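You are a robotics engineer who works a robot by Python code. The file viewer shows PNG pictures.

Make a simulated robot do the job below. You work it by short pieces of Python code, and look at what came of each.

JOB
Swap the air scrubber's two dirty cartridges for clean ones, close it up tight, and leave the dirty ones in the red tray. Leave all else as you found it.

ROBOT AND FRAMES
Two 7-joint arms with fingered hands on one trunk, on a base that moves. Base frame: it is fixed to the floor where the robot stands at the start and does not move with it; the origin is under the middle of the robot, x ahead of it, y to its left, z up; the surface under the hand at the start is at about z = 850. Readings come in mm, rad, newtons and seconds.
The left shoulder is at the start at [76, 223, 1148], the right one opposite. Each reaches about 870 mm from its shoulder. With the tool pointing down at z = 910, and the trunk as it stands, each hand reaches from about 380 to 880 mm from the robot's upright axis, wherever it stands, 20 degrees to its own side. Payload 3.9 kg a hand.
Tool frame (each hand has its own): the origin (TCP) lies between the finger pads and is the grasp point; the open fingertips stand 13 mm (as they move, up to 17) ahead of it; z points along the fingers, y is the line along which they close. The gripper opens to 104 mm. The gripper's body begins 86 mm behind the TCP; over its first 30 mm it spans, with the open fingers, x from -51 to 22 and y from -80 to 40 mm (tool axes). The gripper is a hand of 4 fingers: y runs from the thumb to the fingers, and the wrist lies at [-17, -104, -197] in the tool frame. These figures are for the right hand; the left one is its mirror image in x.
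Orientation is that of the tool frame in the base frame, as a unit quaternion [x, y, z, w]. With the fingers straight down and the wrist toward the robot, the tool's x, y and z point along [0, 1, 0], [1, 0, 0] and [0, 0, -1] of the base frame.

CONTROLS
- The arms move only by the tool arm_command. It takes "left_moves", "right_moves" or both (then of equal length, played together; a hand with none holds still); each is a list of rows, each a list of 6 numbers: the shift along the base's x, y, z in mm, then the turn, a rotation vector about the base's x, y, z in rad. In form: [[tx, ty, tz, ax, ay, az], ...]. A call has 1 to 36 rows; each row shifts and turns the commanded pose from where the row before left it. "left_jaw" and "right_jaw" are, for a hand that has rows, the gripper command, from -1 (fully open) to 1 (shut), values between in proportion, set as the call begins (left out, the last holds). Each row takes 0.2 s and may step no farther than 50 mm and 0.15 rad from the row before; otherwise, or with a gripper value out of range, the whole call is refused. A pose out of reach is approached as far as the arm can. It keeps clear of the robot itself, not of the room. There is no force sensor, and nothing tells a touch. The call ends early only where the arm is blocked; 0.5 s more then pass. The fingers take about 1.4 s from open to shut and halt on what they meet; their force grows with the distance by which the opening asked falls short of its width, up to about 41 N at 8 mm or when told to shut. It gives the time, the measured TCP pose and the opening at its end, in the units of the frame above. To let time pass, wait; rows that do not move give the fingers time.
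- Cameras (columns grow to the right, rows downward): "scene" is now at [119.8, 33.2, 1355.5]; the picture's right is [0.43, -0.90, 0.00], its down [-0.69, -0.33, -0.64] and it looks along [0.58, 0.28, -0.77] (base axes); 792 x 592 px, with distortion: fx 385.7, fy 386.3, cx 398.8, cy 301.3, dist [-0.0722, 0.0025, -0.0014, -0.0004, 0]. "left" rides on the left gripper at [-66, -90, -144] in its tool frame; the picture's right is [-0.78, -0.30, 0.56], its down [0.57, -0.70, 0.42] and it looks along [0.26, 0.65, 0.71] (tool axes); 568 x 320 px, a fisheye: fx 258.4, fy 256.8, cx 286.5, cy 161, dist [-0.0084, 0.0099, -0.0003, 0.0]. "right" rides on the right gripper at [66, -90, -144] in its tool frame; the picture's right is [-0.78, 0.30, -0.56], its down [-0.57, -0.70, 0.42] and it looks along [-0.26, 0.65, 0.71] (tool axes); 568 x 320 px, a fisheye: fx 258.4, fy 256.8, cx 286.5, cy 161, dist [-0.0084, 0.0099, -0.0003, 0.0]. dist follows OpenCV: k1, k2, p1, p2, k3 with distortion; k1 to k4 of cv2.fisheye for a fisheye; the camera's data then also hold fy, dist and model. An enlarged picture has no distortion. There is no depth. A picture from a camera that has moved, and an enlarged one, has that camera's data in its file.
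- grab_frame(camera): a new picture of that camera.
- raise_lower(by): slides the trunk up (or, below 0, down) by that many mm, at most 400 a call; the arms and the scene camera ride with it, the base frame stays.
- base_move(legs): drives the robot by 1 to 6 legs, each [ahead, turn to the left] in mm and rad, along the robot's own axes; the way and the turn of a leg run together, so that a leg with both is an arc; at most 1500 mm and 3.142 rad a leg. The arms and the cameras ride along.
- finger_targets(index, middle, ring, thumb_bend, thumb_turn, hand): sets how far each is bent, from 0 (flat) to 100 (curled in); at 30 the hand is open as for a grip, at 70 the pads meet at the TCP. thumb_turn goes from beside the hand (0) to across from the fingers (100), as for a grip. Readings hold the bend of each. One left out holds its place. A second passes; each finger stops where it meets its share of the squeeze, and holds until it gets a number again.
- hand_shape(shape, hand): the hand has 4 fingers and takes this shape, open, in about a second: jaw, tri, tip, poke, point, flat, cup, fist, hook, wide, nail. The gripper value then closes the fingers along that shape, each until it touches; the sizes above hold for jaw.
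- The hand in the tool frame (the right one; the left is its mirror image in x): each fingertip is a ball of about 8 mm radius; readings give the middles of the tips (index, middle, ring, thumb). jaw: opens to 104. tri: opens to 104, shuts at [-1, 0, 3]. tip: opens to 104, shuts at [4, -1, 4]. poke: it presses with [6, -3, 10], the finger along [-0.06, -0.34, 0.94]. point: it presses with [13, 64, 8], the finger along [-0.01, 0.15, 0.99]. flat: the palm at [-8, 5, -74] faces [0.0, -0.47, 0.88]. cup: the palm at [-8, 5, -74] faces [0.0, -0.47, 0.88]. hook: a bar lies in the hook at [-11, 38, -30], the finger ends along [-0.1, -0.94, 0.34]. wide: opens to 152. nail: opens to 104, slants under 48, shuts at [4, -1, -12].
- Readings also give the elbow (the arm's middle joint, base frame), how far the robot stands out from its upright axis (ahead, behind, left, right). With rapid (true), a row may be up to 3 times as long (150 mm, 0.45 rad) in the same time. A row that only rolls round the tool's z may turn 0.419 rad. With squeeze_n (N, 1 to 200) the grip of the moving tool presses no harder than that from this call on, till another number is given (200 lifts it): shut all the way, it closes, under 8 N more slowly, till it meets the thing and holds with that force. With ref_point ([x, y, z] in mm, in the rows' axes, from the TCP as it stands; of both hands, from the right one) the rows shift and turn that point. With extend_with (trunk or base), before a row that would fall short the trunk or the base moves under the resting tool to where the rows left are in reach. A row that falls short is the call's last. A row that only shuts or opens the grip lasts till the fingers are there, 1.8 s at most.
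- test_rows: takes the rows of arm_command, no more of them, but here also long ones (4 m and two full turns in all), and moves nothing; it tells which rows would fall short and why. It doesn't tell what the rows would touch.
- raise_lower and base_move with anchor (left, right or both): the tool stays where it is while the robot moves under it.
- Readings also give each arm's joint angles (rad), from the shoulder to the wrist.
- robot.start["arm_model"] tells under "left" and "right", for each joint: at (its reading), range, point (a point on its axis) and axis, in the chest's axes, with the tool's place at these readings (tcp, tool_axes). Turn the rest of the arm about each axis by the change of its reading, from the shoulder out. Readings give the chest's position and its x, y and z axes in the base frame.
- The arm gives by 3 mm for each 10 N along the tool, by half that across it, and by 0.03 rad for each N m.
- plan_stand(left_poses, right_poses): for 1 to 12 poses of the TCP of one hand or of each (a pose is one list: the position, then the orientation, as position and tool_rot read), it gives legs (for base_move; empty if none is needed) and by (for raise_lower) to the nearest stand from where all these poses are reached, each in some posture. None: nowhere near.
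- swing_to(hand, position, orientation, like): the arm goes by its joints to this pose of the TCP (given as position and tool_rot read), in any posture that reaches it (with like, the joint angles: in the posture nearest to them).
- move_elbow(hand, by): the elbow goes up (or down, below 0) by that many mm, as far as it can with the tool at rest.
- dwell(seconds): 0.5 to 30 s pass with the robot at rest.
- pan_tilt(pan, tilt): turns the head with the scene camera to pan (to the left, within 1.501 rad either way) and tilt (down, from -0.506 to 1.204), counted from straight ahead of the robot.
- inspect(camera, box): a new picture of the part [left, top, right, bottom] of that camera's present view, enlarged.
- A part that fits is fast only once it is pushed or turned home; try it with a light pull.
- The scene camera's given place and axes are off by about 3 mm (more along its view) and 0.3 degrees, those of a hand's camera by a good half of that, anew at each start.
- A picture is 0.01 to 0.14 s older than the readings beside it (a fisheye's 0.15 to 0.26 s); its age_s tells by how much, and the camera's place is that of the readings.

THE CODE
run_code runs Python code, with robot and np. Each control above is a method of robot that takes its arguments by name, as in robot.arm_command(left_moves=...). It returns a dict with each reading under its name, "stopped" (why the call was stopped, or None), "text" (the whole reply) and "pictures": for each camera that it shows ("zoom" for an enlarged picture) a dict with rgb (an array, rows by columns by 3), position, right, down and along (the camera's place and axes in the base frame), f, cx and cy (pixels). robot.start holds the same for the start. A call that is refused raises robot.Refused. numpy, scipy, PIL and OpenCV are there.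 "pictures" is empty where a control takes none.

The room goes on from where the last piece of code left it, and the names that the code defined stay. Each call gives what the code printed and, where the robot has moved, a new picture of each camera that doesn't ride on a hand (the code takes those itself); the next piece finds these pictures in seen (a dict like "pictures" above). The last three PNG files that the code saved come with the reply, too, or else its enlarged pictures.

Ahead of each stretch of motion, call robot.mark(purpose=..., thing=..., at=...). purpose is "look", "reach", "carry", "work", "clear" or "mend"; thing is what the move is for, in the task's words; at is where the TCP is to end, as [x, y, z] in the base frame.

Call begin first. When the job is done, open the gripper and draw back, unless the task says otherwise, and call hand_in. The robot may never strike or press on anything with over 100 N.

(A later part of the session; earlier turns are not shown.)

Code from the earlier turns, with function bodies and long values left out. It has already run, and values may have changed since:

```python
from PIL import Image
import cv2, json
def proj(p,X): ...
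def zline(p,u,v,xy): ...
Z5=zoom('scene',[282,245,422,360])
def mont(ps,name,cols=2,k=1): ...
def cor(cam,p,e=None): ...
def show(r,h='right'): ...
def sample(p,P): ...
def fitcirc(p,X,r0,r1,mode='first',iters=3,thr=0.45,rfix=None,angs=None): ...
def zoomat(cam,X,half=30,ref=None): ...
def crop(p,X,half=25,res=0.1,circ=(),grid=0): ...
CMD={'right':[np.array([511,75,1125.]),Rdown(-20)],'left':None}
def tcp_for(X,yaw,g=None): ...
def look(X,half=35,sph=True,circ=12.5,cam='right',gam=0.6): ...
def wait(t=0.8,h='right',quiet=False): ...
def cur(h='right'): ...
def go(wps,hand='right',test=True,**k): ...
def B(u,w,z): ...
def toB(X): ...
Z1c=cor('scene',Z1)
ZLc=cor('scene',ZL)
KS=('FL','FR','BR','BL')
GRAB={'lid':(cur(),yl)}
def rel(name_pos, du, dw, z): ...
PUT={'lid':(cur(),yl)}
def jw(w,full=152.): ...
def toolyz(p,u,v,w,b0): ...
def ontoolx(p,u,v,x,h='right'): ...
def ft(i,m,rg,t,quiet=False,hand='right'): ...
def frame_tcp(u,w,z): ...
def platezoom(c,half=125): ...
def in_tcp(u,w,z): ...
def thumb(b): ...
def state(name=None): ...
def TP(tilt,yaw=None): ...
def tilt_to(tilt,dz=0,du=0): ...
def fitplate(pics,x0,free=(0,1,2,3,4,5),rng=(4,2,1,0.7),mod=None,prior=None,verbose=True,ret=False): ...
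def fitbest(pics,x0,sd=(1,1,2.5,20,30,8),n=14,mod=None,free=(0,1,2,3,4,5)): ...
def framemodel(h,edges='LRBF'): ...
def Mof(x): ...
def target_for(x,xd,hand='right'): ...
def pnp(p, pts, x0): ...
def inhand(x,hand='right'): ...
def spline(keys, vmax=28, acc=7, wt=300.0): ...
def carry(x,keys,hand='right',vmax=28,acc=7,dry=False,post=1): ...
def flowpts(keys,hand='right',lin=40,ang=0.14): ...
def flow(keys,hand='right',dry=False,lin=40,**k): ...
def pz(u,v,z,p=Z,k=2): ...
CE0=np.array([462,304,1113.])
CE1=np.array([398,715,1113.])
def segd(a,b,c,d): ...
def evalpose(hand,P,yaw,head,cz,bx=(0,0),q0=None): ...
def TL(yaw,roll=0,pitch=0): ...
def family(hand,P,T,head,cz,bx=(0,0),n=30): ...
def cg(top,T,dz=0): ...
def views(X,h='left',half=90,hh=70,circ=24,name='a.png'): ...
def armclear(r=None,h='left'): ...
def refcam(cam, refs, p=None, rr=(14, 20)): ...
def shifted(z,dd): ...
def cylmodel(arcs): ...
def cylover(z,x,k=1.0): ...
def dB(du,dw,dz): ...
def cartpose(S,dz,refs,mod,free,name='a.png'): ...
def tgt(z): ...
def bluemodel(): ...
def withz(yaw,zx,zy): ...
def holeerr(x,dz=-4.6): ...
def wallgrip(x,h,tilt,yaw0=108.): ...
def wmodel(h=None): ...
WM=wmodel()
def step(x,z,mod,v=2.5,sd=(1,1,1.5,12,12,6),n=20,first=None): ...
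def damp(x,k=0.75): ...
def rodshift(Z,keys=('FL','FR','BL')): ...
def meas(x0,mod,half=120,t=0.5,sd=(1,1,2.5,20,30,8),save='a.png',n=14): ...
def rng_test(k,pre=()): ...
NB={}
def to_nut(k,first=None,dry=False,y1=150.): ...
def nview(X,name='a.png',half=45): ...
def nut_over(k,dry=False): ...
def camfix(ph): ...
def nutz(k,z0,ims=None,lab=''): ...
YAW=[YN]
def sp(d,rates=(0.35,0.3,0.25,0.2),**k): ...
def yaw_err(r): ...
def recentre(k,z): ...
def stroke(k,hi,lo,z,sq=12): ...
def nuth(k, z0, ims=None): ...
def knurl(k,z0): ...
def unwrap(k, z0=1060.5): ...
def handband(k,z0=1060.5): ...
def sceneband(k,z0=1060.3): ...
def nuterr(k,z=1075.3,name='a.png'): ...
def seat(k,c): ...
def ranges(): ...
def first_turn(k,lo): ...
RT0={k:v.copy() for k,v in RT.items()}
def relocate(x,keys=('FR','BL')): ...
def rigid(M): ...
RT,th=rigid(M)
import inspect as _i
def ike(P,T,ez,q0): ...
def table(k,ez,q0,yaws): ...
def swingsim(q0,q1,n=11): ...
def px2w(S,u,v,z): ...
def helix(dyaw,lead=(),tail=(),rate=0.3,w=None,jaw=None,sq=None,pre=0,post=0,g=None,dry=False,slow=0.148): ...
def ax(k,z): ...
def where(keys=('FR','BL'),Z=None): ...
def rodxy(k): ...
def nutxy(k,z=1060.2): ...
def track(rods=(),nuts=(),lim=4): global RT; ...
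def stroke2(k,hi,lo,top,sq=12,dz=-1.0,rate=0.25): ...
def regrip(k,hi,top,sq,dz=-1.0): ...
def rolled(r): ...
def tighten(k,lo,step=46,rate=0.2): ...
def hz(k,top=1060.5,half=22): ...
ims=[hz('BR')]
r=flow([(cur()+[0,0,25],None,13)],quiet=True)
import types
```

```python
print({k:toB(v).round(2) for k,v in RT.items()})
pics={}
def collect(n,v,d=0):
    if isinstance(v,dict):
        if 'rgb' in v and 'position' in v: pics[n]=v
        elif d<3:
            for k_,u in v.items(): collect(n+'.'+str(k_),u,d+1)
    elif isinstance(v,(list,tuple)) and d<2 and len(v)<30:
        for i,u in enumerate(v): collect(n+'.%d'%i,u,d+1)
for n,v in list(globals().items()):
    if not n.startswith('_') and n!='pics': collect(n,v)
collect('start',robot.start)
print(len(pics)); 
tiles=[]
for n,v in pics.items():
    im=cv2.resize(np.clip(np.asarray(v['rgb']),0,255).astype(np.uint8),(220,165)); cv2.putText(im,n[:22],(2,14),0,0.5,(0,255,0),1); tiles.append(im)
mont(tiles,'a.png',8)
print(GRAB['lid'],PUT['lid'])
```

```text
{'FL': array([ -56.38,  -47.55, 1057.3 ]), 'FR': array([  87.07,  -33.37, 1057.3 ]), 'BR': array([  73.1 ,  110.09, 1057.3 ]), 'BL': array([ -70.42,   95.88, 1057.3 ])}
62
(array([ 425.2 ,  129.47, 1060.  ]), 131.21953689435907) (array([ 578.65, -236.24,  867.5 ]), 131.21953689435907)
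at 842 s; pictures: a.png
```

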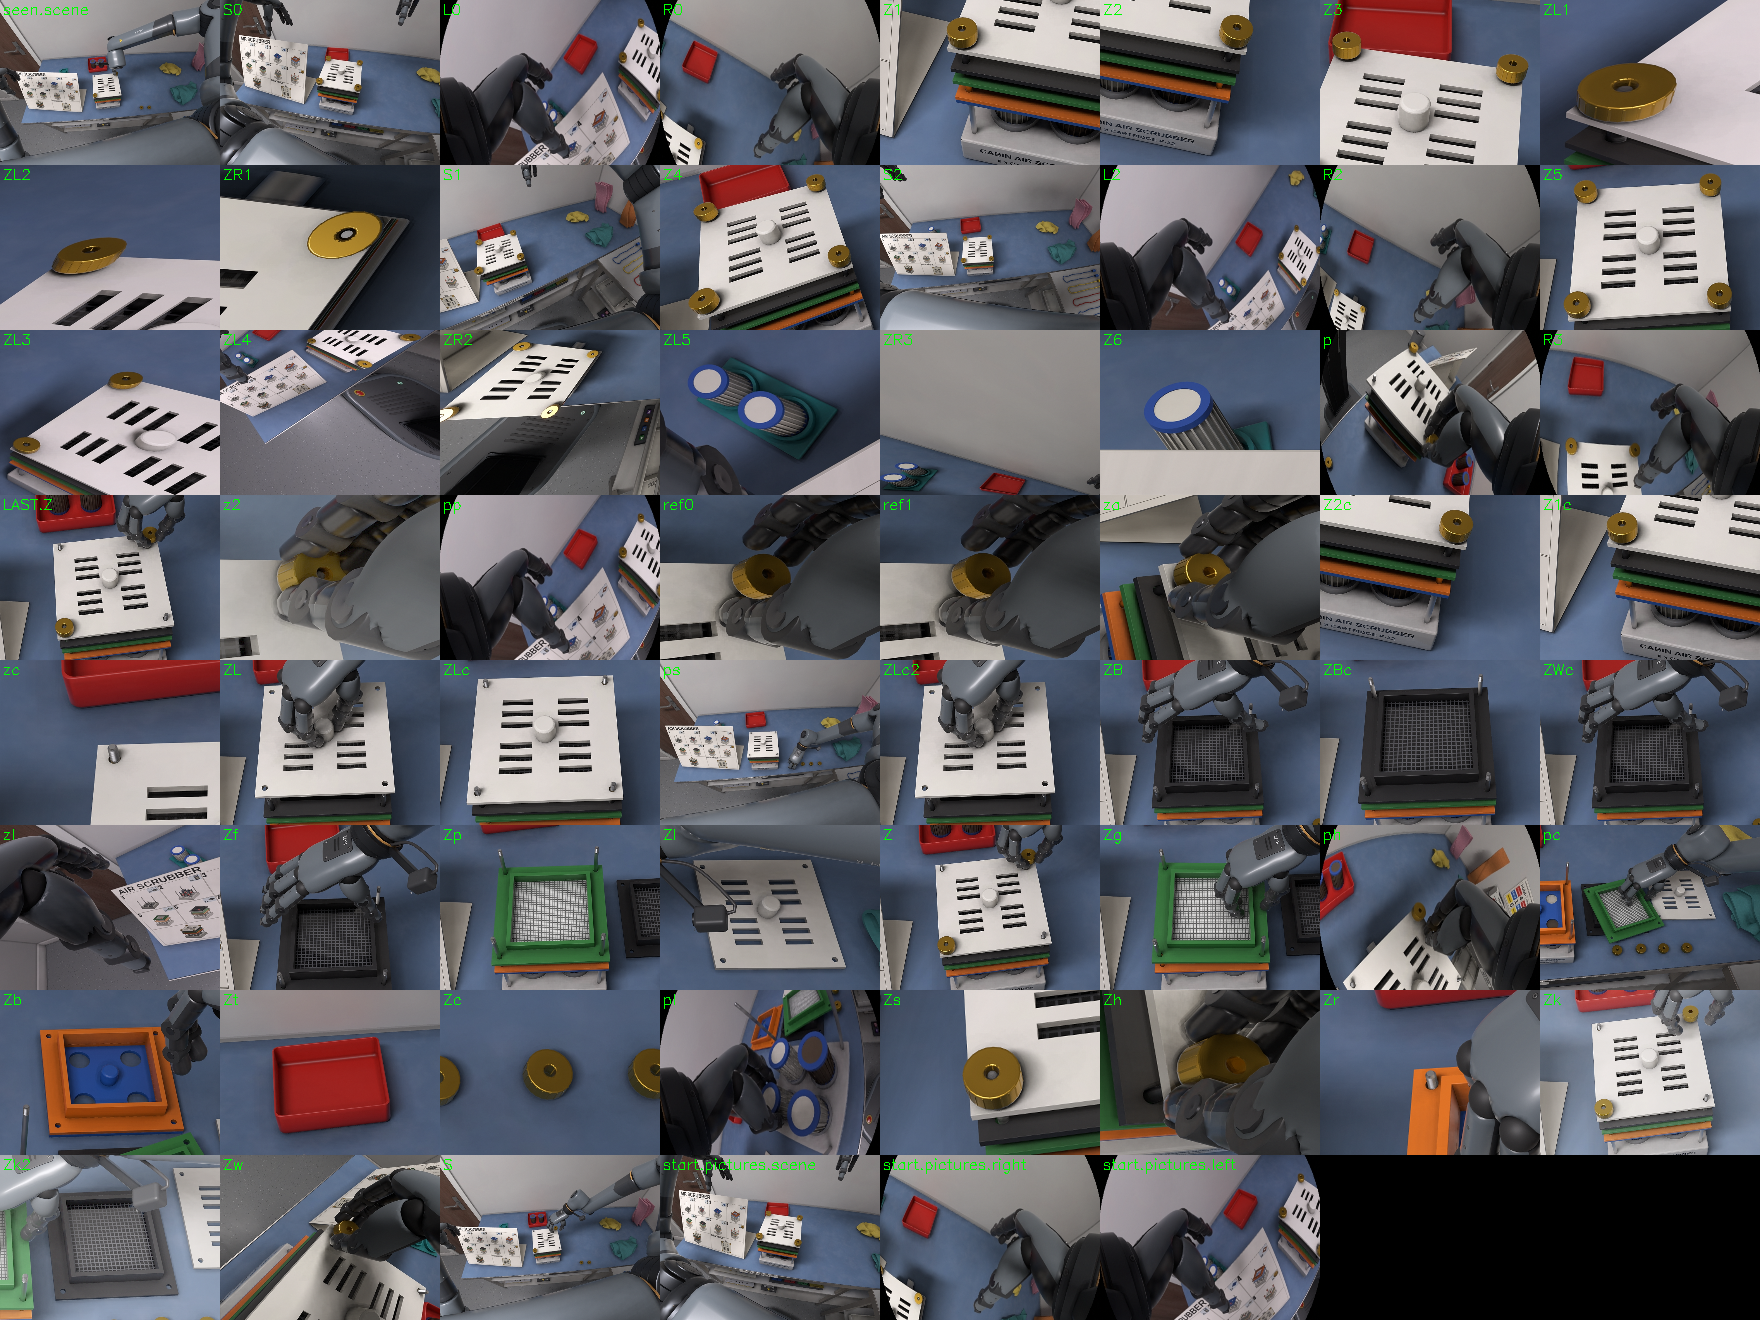

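```python
Z5c=cor('scene',Z5)
print(Z5['position'],Z5c['position'],ZLc['position'])
xo5=fitbest(Z5c,np.r_[0,0,1045.5,0,0,0.],mod=WM,sd=(1,1,2.5,20,30,8),n=14)
xoL=fitbest(ZLc,np.r_[0,0,1045.5,0,0,0.],mod=WM,sd=(1,1,2.5,20,30,8),n=14)
xn=meas(np.r_[7.5,31,1045.5,4,-3,100.],WM,t=0)
for k in KS:
    X0=np.r_[RT0[k][:2],1060.2]; X,rr,fr=fitcirc(Z5c,X0,10.5,14); uv=proj(Z5c,X)[0]; print(k,zline(Z5c,uv[0],uv[1],X0),rr,fr)
for k in ('FL','BR'): nutz(k,1060.5)
```

```text
[ 119.2   10.4 1546.3] [ 115.33   10.88 1548.95] [ 111.11   31.75 1547.15]
plate u -0.32 w 0.28 z 1045.07 tiltu 2.0 tiltw -0.4 yaw 0.6 mrad inl 315
plate u -0.69 w 0.00 z 1045.84 tiltu 0.6 tiltw -0.4 yaw -2.5 mrad inl 457
plate u 7.80 w 30.85 z 1045.18 tiltu 6.0 tiltw -2.9 yaw 94.1 mrad inl 391
FL (np.float64(1060.7669789823267), np.float64(0.03707381350786295)) 12.126324768040012 0.7
FR (np.float64(1060.6719470564044), np.float64(0.025931359898272048)) 12.160933175055954 0.8222222222222222
BR (np.float64(1060.4377243872025), np.float64(0.08183342917408014)) 12.116340299210034 0.8444444444444444
BL (np.float64(1060.5137532390372), np.float64(0.1109729804450631)) 12.107853637587224 0.7555555555555555
 FL top z 1061.17 lat 0.10 r 12.13 inl 0.78
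 BR top z 1060.70 lat 1.19 r 11.95 inl 0.53
at 842 s; pictures: a.png
```

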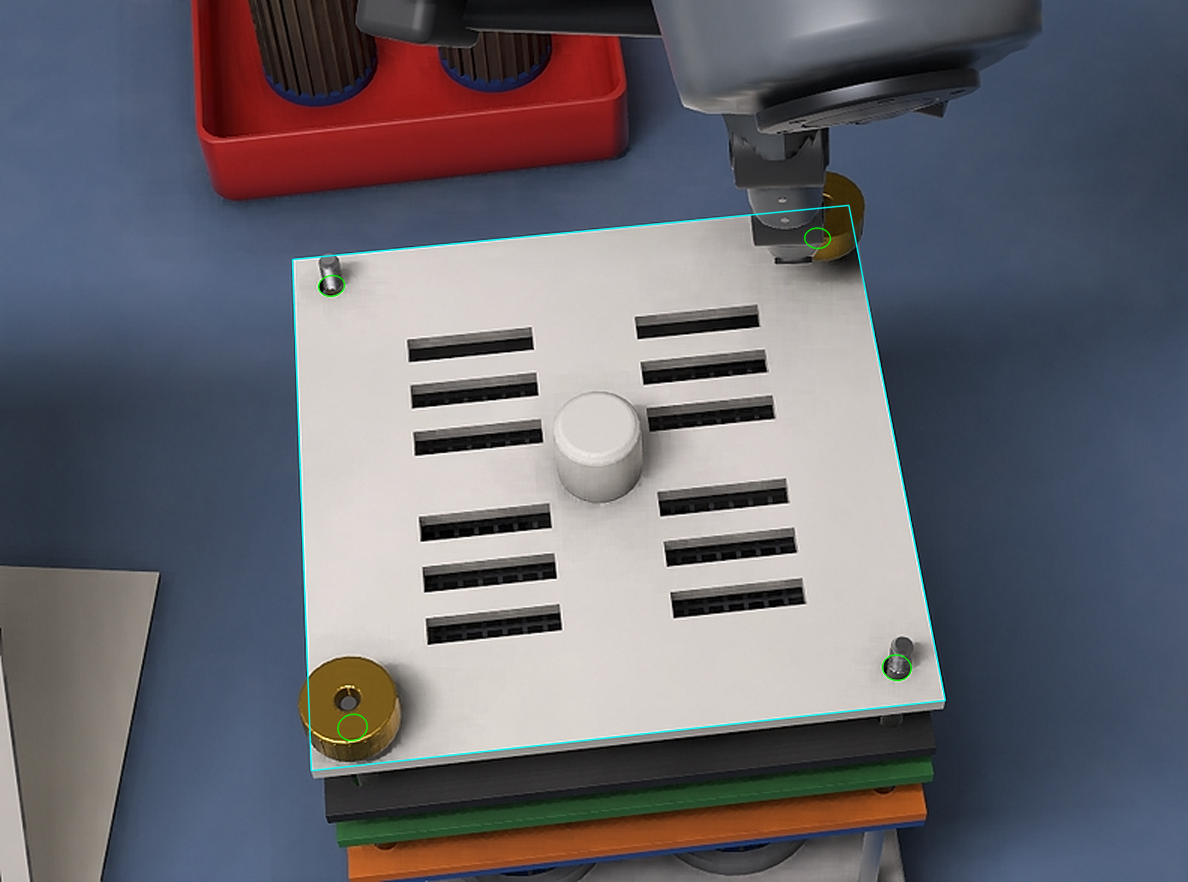

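```python
track(('FR','BL'),('FL',)); track(('FR','BL'))
ims=[]
for k in ('FL','BR'): nutz(k,1060.5,ims)
# the original FL for comparison
X0=np.r_[RT0['FL'][:2],1060.5]; ims.append(crop(Z5c,X0,20,0.07,[])); ims.append(crop(Z1c,X0,20,0.07,[]))
mont(ims,'a.png',2)
print(robot.grab_frame(camera='scene')['pictures']['scene']['position'])
```

```text
rod FR [ 0.05 -0.02] r 2.03 inl 0.87; rod BL [0.37 0.53] r 1.98 inl 0.82; nut FL [-0.08  0.5 ] r 12.13 inl 0.79;
rot deg 5.41 res [[0.02, 0.07], [0.0, -0.04], [-0.02, -0.03]] centre [   8.54   31.53 1057.3 ]
 rod FR [ 0.06 -0.02] r 2.02 inl 0.88; rod BL [-0.04  0.01] r 1.98 inl 0.83;
rot deg 5.42 res [[0.02, 0.04], [-0.02, -0.04]] centre [   8.55   31.52 1057.3 ]
 FL top z 1060.33 lat 0.02 r 12.13 inl 0.80
 BR top z 1060.69 lat 0.59 r 12.09 inl 0.60
[ 114.3   33.8 1608.5]
at 842 s; pictures: a.png
```

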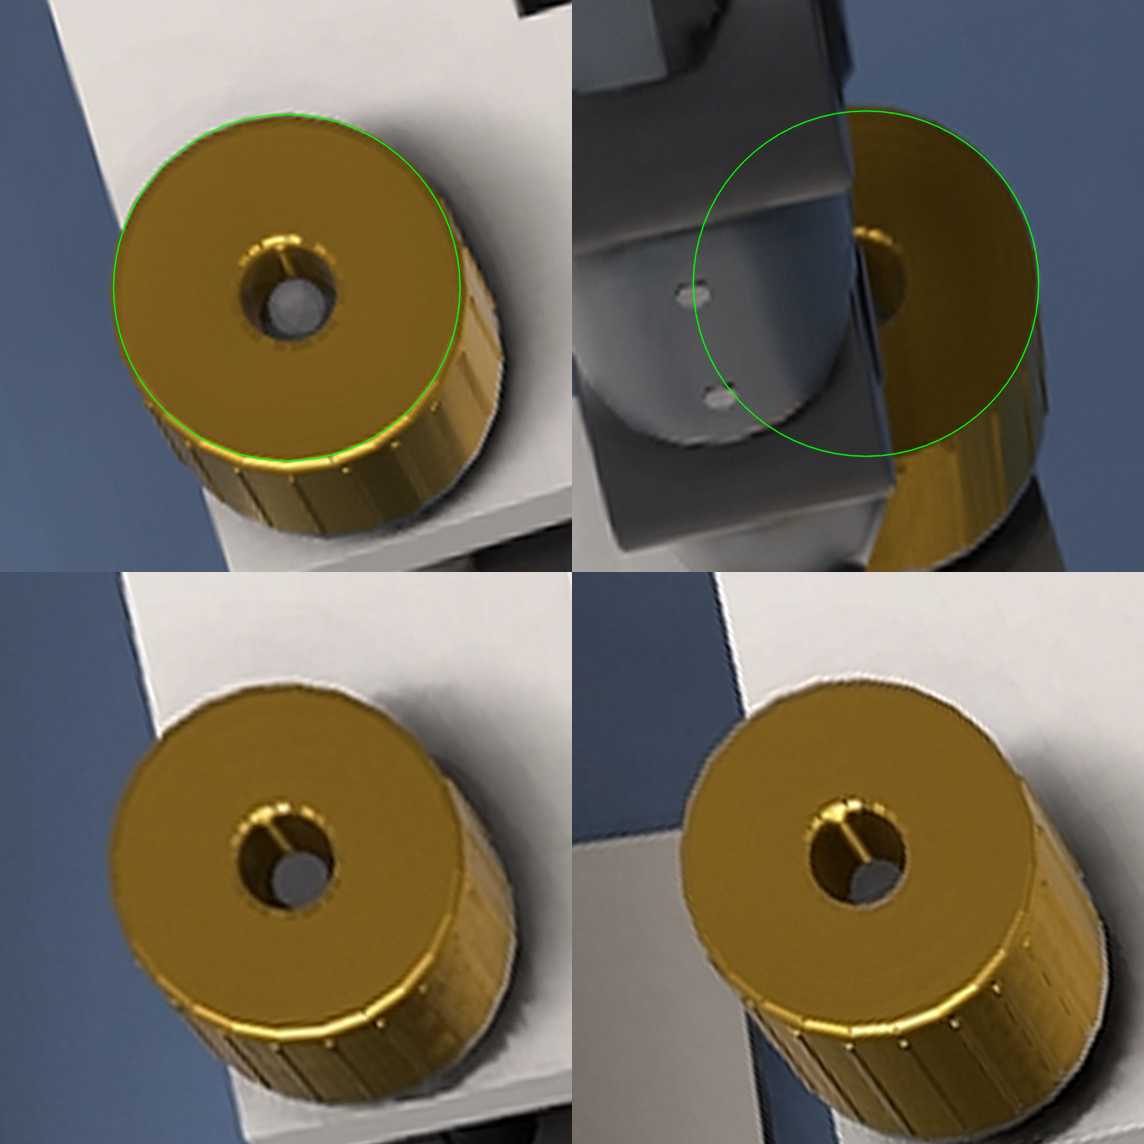

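```python
def depth(Z,X0,lab=''):
    X,rr,fr=fitcirc(Z,X0,10.5,14); X,rr,fr=fitcirc(Z,X,10.5,14)
    d=X-Z['position']; tn=np.linalg.norm(d[:2])/abs(d[2]); e=-d[:2]/np.linalg.norm(d[:2])
    a0=np.degrees(np.arctan2(-e[1],-e[0]))
    Y=X+np.r_[e*2.9*tn,0]
    Y,r2,f2=fitcirc(Z,Y,1.3,2.7,mode='max',rfix=2.0,angs=a0+np.arange(-85,86,4.)); Y,r2,f2=fitcirc(Z,Y,1.5,2.5,mode='max',rfix=2.0,angs=a0+np.arange(-85,86,4.))
    dp=(Y-X)[:2]@e/tn; print(lab,'rod tip below nut top %.2f'%dp,'lat %.2f'%np.cross(e,(Y-X)[:2]),'inl %.2f %.2f'%(fr,f2))
    return crop(Z,X,8,0.03,[(Y,2.0)])
ims=[depth(Z5c,np.r_[RT0[k][:2],1060.5],'orig '+k) for k in KS]+[depth(Z1c,np.r_[RT0['FL'][:2],1060.5],'orig1 FL'),depth(platezoom(ax('FL',1060.3),30),ax('FL',1060.3),'now FL')]
mont(ims,'a.png',3)
for k in ('BL','FR'):
    Zs=platezoom(NB[k],30); X,rr,fr=fitcirc(Zs,NB[k],10.5,14); print(k,toB(X),toB(NB[k]),rr,fr)
```

```text
orig FL rod tip below nut top 3.49 lat -0.17 inl 0.71 1.00
orig FR rod tip below nut top 3.61 lat -0.09 inl 0.82 1.00
orig BR rod tip below nut top 3.09 lat -0.08 inl 0.84 0.98
orig BL rod tip below nut top 2.98 lat -0.21 inl 0.77 1.00
orig1 FL rod tip below nut top 3.07 lat -0.28 inl 0.81 0.98
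now FL rod tip below nut top 2.99 lat -0.03 inl 0.79 1.00
BL [261.05 -56.66 864.  ] [260.73 -56.88 864.  ] 12.145125819300986 0.8111111111111111
FR [319.71 -57.94 864.  ] [319.34 -58.09 864.  ] 12.168128677644408 0.8111111111111111
at 842 s; pictures: a.png
```

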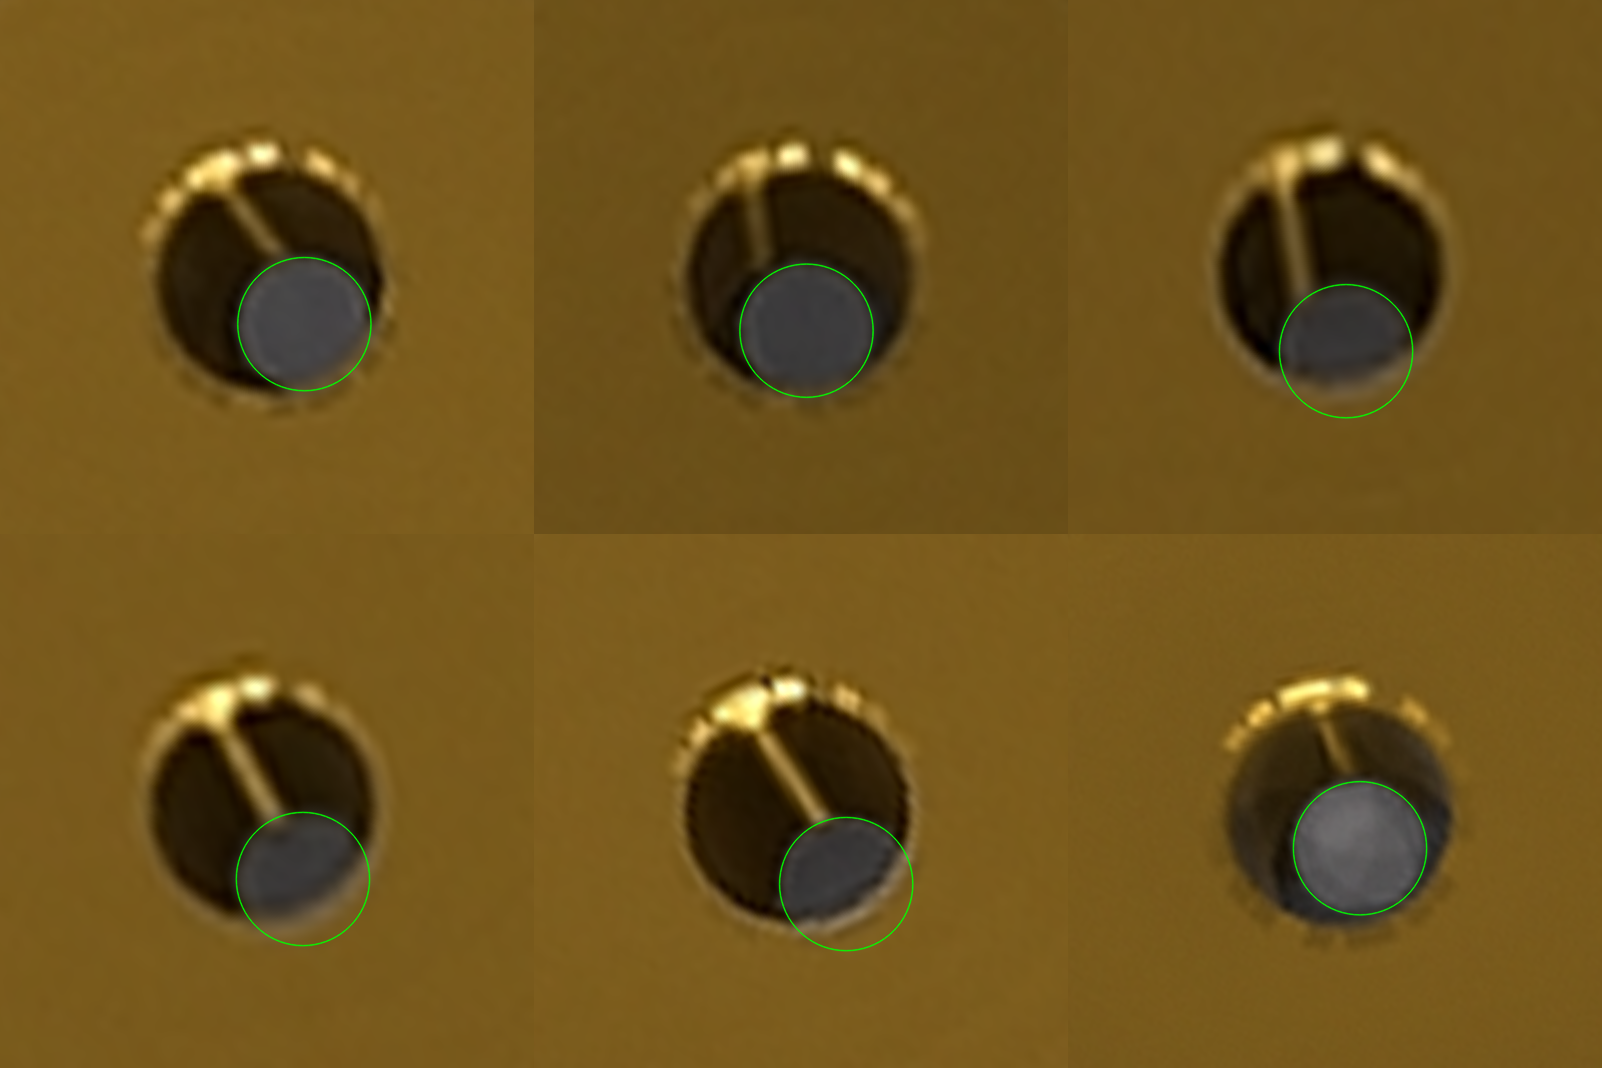

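```python
def depth(Z,X0,lab=''):
    X,rr,fr=fitcirc(Z,X0,10.5,14); X,rr,fr=fitcirc(Z,X,10.5,14)
    d=X-Z['position']; tn=np.linalg.norm(d[:2])/abs(d[2]); e=-d[:2]/np.linalg.norm(d[:2]); a0=np.degrees(np.arctan2(-e[1],-e[0]))
    H,r1,f1=fitcirc(Z,X+np.r_[e*0.3,0],2.9,3.9,mode='max',rfix=3.4); H,r1,f1=fitcirc(Z,H,3.05,3.75,mode='max',rfix=3.4)
    best=None; an=np.radians(a0+np.arange(-60,61,4.))
    # far edge of the rod tip along the line of sight
    ss=np.arange(0.2,4.5,0.02); sc=[]
    for s in ss:
        c=H[:2]+e*s; U=np.c_[np.cos(an),np.sin(an)]
        Pi=np.c_[c+U*1.8,np.full(len(an),X[2])]; Po=np.c_[c+U*2.2,np.full(len(an),X[2])]
        sc.append(np.median(sample(Z,Pi[None])[0][:,2]-sample(Z,Po[None])[0][:,2]))
    sc=np.array(sc); m=sc>sc.max()*0.8; s=(ss*sc)[m].sum()/sc[m].sum()
    print(lab,'rod tip below hole edge %.2f'%(s/tn),'tan %.2f inl %.2f score %.0f'%(tn,f1,sc.max()))
    return s/tn,crop(Z,X,8,0.03,[(np.r_[H[:2]+e*s,X[2]],2.0),(H,3.4)])
ims=[depth(Z5c,np.r_[RT0[k][:2],1060.5],'orig '+k)[1] for k in KS]+[depth(Z1c,np.r_[RT0['FL'][:2],1060.5],'orig1 FL')[1],depth(platezoom(ax('FL',1060.3),30),ax('FL',1060.3),'now FL')[1]]
mont(ims,'d.png',3)
for k in ('BL','FR'):
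    Zs=platezoom(NB[k],30); NB[k]=fitcirc(Zs,NB[k],10.5,14)[0]
X=NB['BL']
keys=[(B(95,108,1095),330),(B(165,80,1085),260),(B(225,10,1030),190),(tcp_for(X+dB(-6,8,95),150),150),(tcp_for(X+[0,0,26],150),150,35),(tcp_for(np.r_[X[:2],862.3],150),150,9)]
print(flow(keys,dry=True))
```

```text
orig FL rod tip below hole edge 2.91 tan 0.58 inl 1.00 score 49
orig FR rod tip below hole edge 2.87 tan 0.53 inl 1.00 score 39
orig BR rod tip below hole edge 2.83 tan 0.82 inl 1.00 score 26
orig BL rod tip below hole edge 2.87 tan 0.86 inl 1.00 score 28
orig1 FL rod tip below hole edge 2.89 tan 0.92 inl 1.00 score 41
now FL rod tip below hole edge 2.32 tan 0.53 inl 1.00 score 69
(33, 'every row is in reach')
at 842 s; pictures: scene, d.png
```

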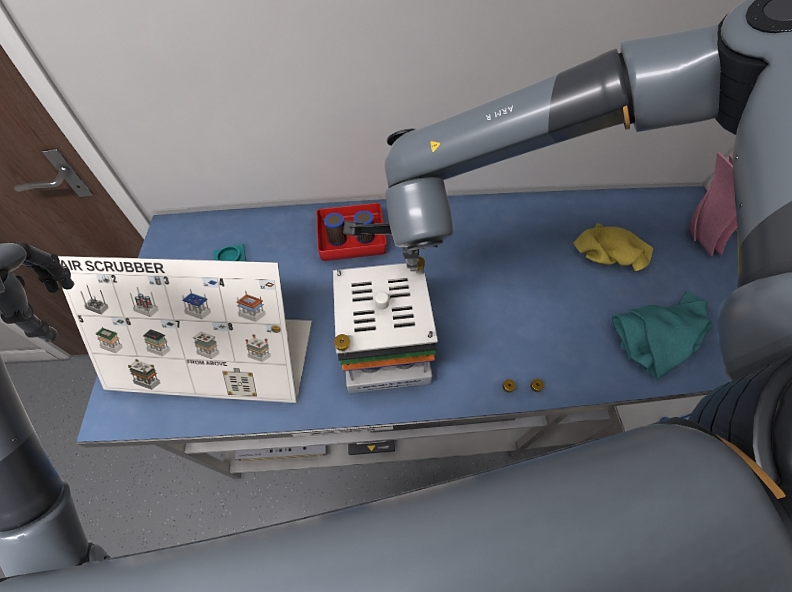

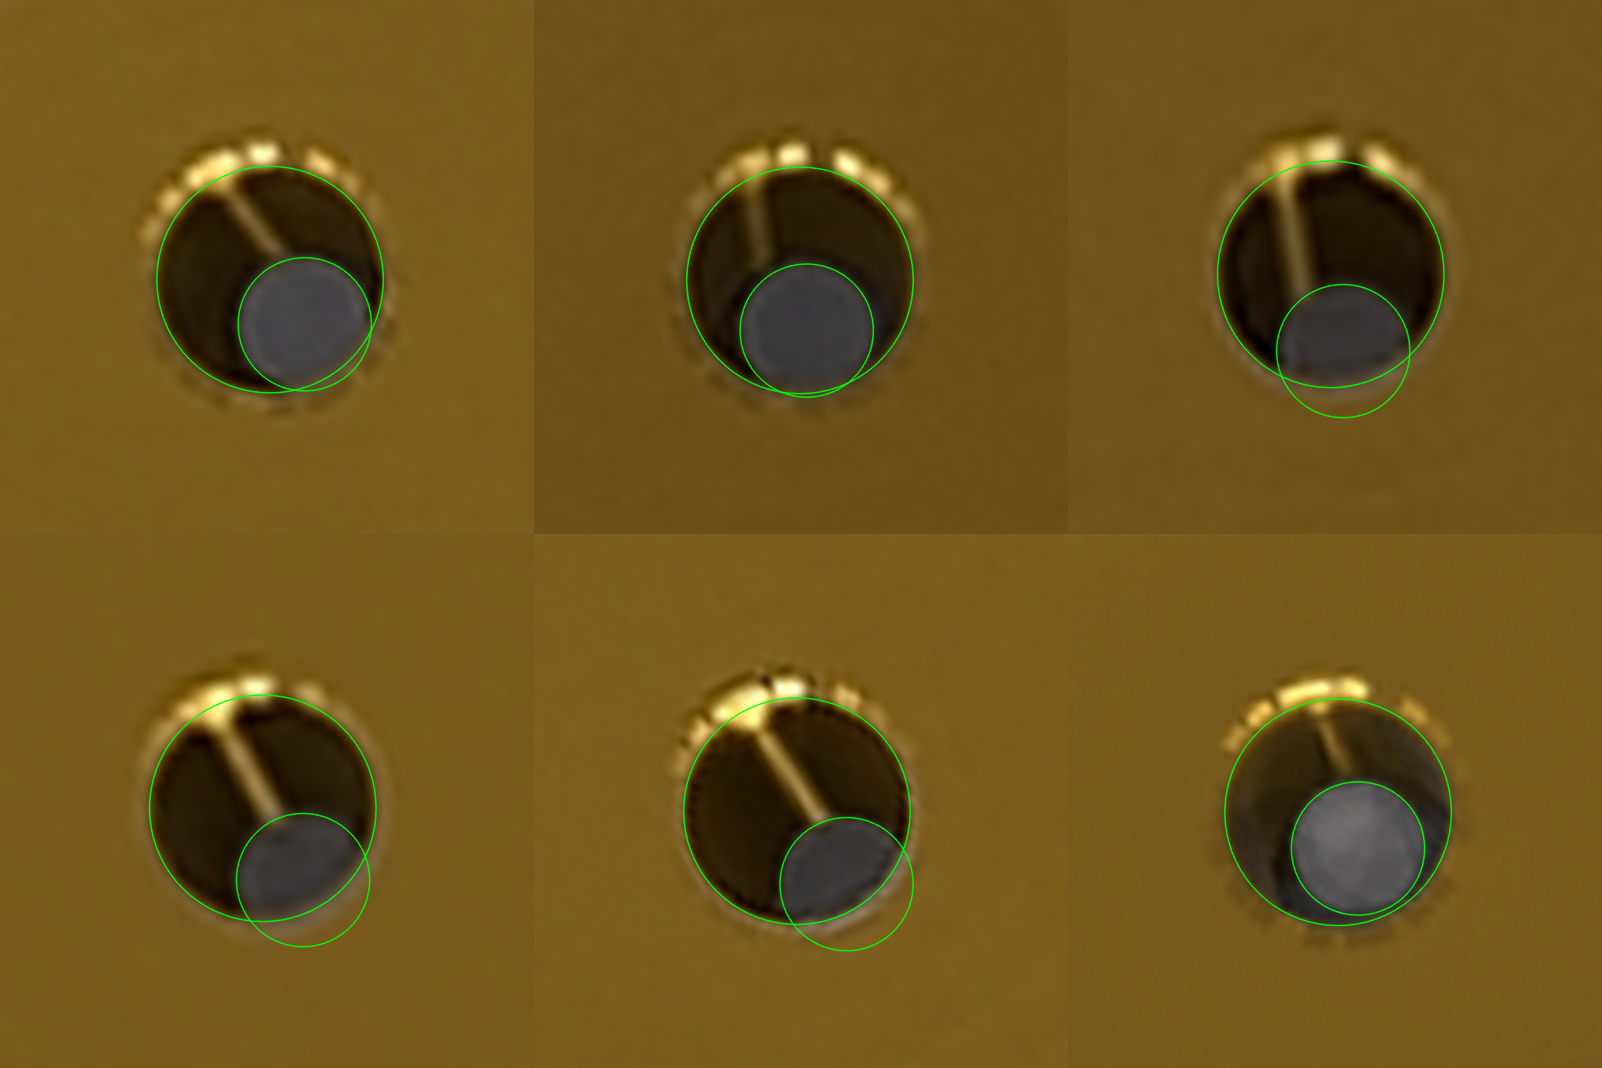

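```python
robot.mark(purpose='reach',thing='nut on the bench',at=[float(v) for v in tcp_for(np.r_[X[:2],862.3],150)])
r=flow(keys,w=36,post=1); YAW[0]=150.; wait(0.5,quiet=True); state()
d,im=depth(platezoom(ax('BR',1060.8),30),ax('BR',1060.8),'now BR'); Image.fromarray(np.asarray(im)).save('d.png')
nview(NB['BL'],'a.png')
```

```text
t 848.9 stop None pos [426.6, -137.1, 864.2] yaw 150.26 zax [ 0.9 14.4] w 35.8 tips [[8.8, 24.9, 3.8], [-10.4, 25.9, 4.0], [-29.3, -6.9, -53.9], [0.6, -25.9, 2.8]] q [0.731, 1.211, -1.737, 1.375, -0.789, 0.908, 0.66] elb [386.5, -338.2, 1329.4] chest [0.9, 0.4, 1408.4]
[56.0, 56.0, 95.0, 56.0, 100.0] [[251.39 -81.01 860.44]
 [236.46 -68.9  860.5 ]
 [245.19 -32.11 918.43]
 [279.33 -37.8  861.23]] tcp [261.58 -56.65 864.2 ] cmd [262.71 -57.22 862.3 ]
cam tcp [260.24 -57.69 862.95] cam in cmd frame [  66.47  -90.02 -143.8 ]
now BR rod tip below hole edge 3.61 tan 0.80 inl 1.00 score 24
tool [ 425.19 -136.11  862.95] yaw 150.35 [ 1.76 14.38] cmd [ 426.18 -138.42  862.3 ]
at 849 s; pictures: scene, d.png, a.png
```

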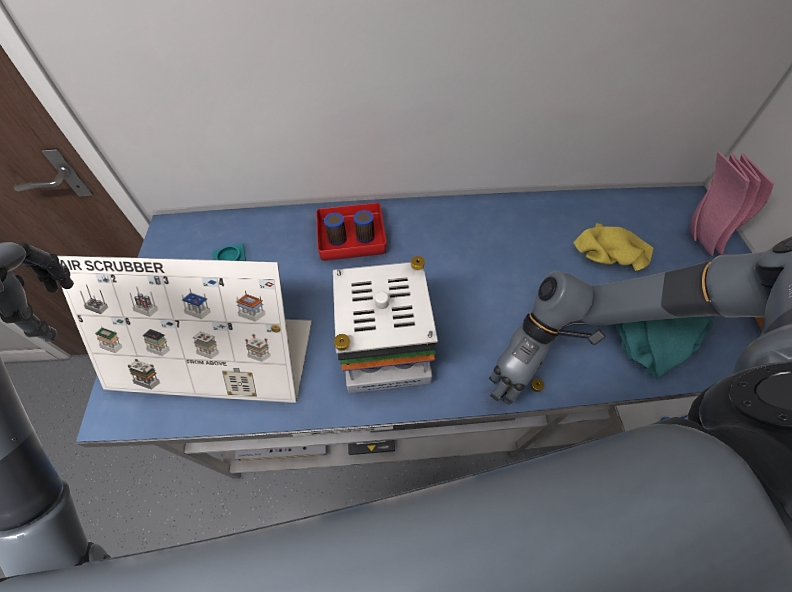

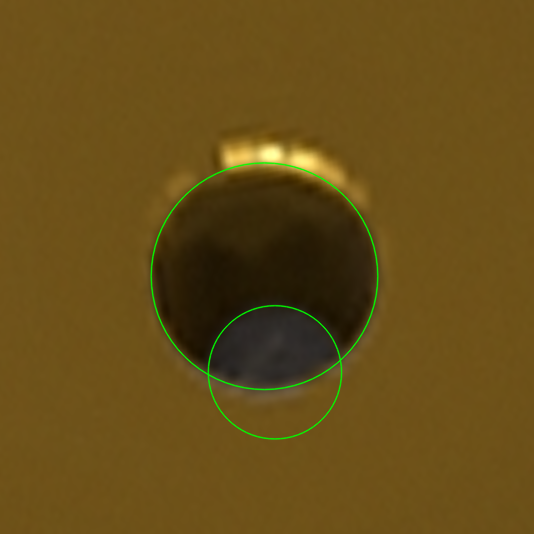

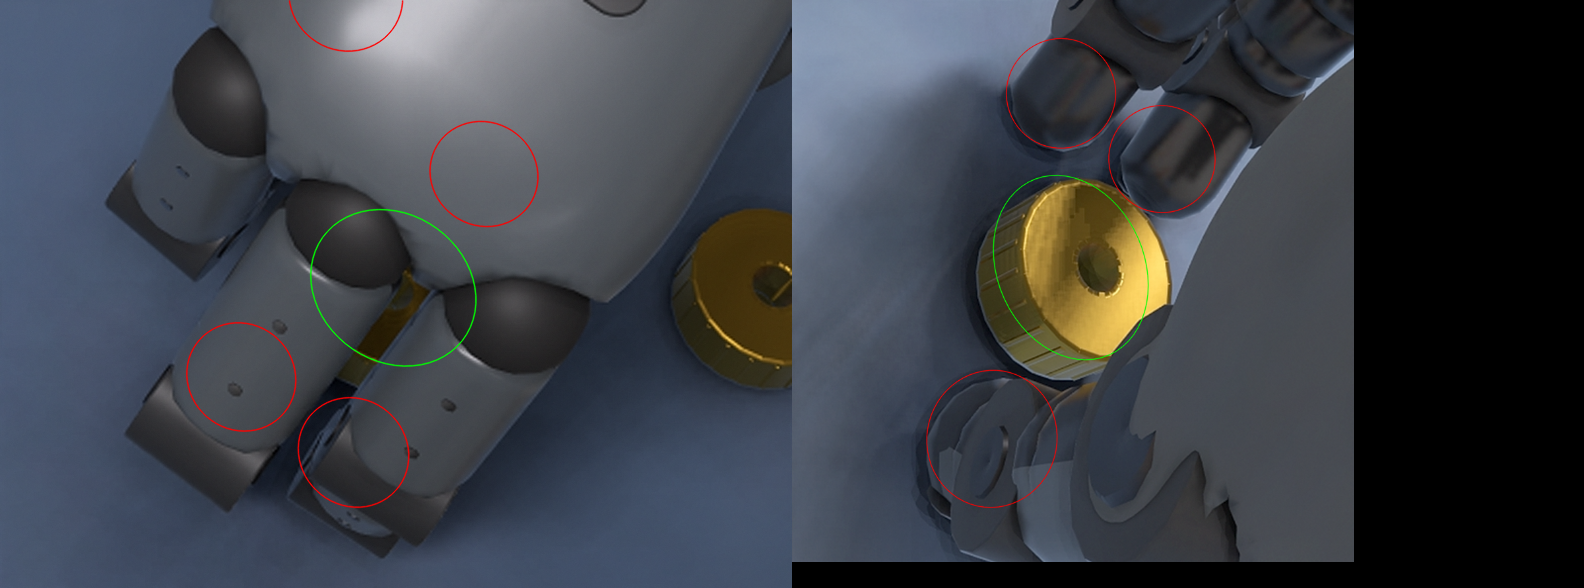

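```python
r=go([],jaw=1,sq=15,post=3); state(); wait(0.5,quiet=True); nview(NB['BL'],'a.png')
R_=ax('BL',1074.); P=cur()
keysBL=[(P+[0,0,8],None,8),(P+dB(-4,0,60),148,28),(B(185,20,1070),135),(B(70,72,1108),128),(tcp_for(R_+dB(30,0,28),125),125),(tcp_for(R_+[0,0,16],125),125,22),(tcp_for(R_,125),125,7)]
print(flow(keysBL,dry=True))
```

```text
t 850.5 stop None pos [426.2, -137.2, 864.7] yaw 150.26 zax [ 0.9 14.4] w 16.5 tips [[7.9, 15.2, 3.9], [-10.9, 17.0, 3.5], [-29.3, -6.9, -53.9], [0.4, -19.9, 3.0]] q [0.733, 1.213, -1.737, 1.379, -0.789, 0.906, 0.661] elb [382.8, -340.1, 1332.1] chest [0.7, 0.4, 1408.4]
[65.0, 63.0, 95.0, 63.0, 100.0] [[257.15 -73.5  860.79]
 [241.99 -62.25 861.45]
 [245.13 -32.4  918.93]
 [275.1  -42.42 861.57]] tcp [261.52 -56.94 864.7 ] cmd [262.71 -57.22 862.3 ]
cam tcp [260.22 -58.03 863.38] cam in cmd frame [  66.67  -89.67 -144.3 ]
tool [ 425.19 -136.2   862.95] yaw 150.35 [ 1.69 14.41] cmd [ 426.18 -138.42  862.3 ]
(20, 'every row is in reach')
at 851 s; pictures: scene, a.png
```

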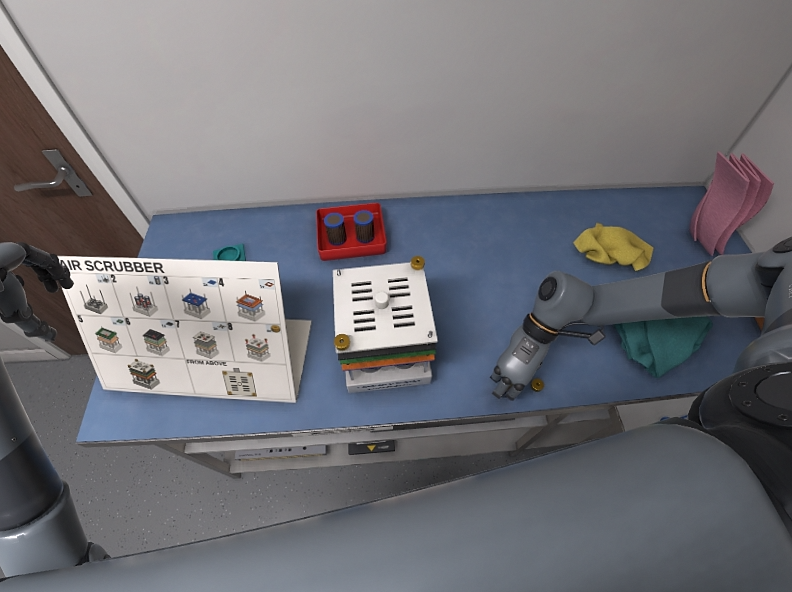

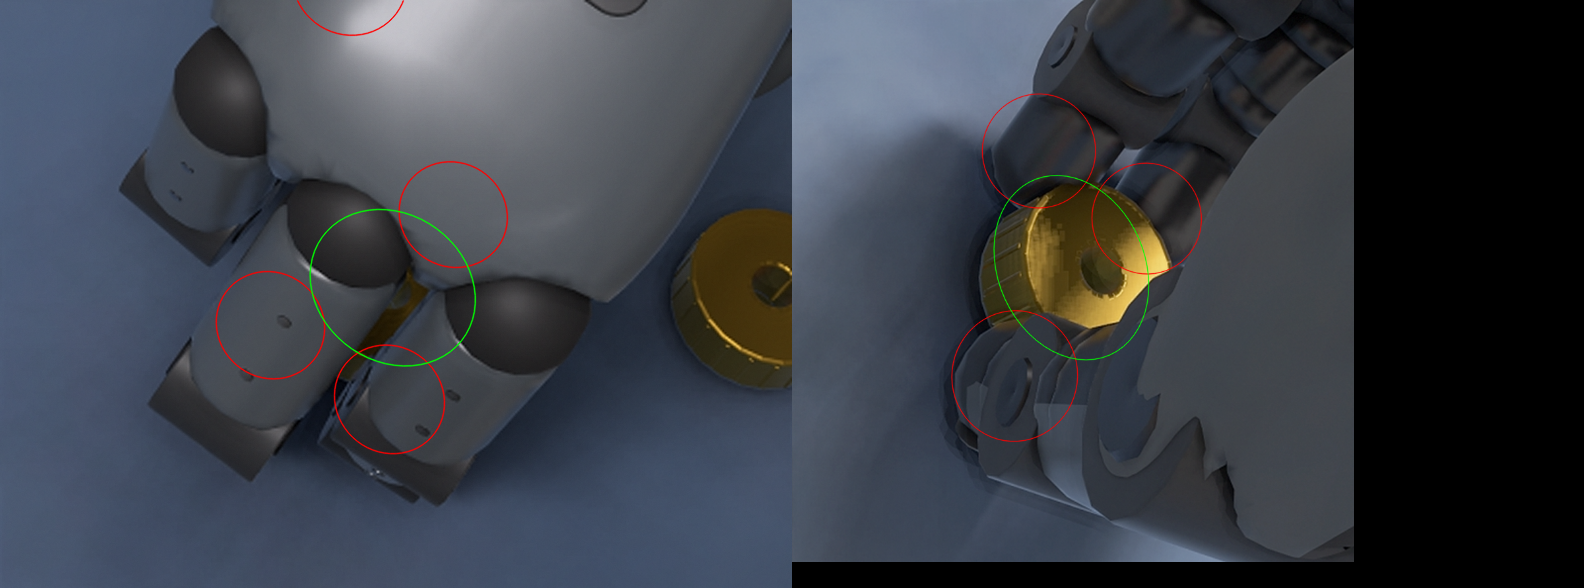

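```python
print('card edge',toB(CE0),toB(CE1),'dist to BL axis',np.linalg.norm((CE0-RT['BL'])[:2]),'old',np.linalg.norm((CE0-RT0['BL'])[:2]),'FL',np.linalg.norm((CE0-RT['FL'])[:2]))
robot.mark(purpose='carry',thing='nut to the back left rod',at=[float(v) for v in tcp_for(ax('BL',1063.),125)])
r=flow(keysBL,post=1); YAW[0]=125.; wait(0.6,quiet=True); track(('FR',),('FL',)); e=nuterr('BL')
```

```text
card edge [-161.92   72.05 1113.  ] [-577.12   97.09 1113.  ] dist to BL axis 95.0742896904669 old 89.67965058157566 FL 159.14310559257333
t 855.6 stop None pos [503.3, 219.7, 1074.7] yaw 125.02 zax [3.3 9.4] w 15.3 tips [[8.6, 14.3, 3.9], [-11.4, 15.8, 4.7], [-30.6, -4.7, -63.0], [0.5, -17.1, 3.1]] q [1.297, 0.754, -1.628, 1.236, -0.785, 0.881, 1.695] elb [460.2, -164.9, 1381.3] chest [0.7, 0.8, 1410.0]
 rod FR [-0.09  0.02] r 2.02 inl 0.88; nut FL [-0.16  0.11] r 12.13 inl 0.80;
rot deg 5.38 res [[-0.01, 0.03], [0.01, -0.03]] centre [   8.48   31.59 1057.3 ]
nut off [-1.42 -0.18  0.  ] 12.215225039736762 0.4777777777777778
at 856 s; pictures: scene, a.png
```

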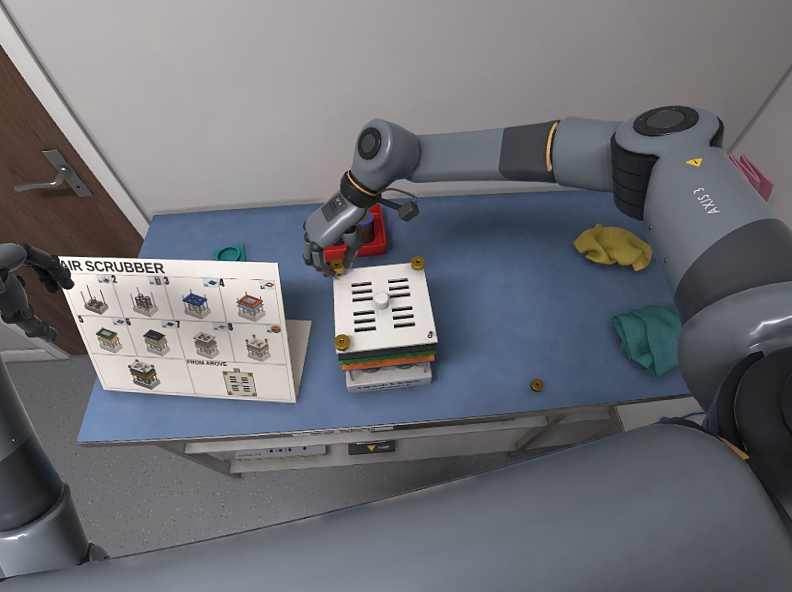

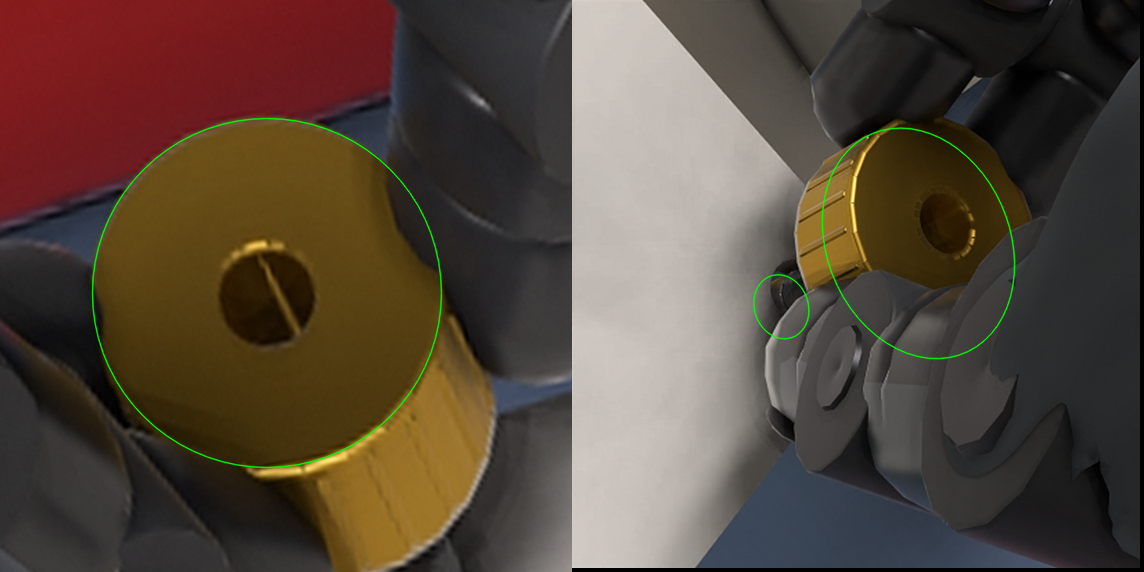

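```python
P=cur(); c=(1.2,0.2); robot.mark(purpose='work',thing='nut onto the back left rod',at=[float(v) for v in P+dB(c[0],c[1],-11)])
r=go([(P+dB(c[0],c[1],-2),None,3),(P+dB(c[0],c[1],-11),None,2.5)],post=1)
wait(0.6,quiet=True); track(('FR',),('FL',)); ims=[]; z=nutz('BL',1064.5,ims); ims.append(look(ax('BL',1064.3),30,circ=12.45,gam=0.8)); mont(ims,'a.png',2)
g0=CMD['right'][1].T@(ax('BL',cur()[2])-cur()); print(g0)
print(helix(390-125,dry=True,rate=0.3))
```

```text
t 857.7 stop None pos [503.6, 217.5, 1063.7] yaw 125.17 zax [ 2.7 11.3] w 15.1 tips [[8.6, 14.3, 3.9], [-11.4, 15.8, 4.7], [-30.6, -4.7, -63.0], [0.5, -17.1, 3.1]] q [1.279, 0.742, -1.63, 1.216, -0.784, 0.874, 1.676] elb [458.0, -158.5, 1375.8] chest [0.4, 0.4, 1410.0]
 rod FR [0.07 0.03] r 2.07 inl 0.91; nut FL [-0.03  0.05] r 12.15 inl 0.84;
rot deg 5.37 res [[-0.01, 0.04], [0.01, -0.04]] centre [   8.51   31.63 1057.3 ]
 BL top z 1064.44 lat 0.16 r 12.14 inl 0.66
tool [ 502.84  220.29 1062.97] yaw 125.19 [ 2.96 11.71] cmd [ 504.9   216.77 1063.  ]
[-2.03  1.81 -0.  ]
(None, 'every row is in reach\nright fingertips at the last pose, as now bent (base frame): [[512.0, 234.0, 1060.0], [524.0, 219.0, 1060.0], [515.0, 193.0, 1128.0], [490.0, 212.0, 1061.0]]')
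at 858 s; pictures: scene, a.png
```

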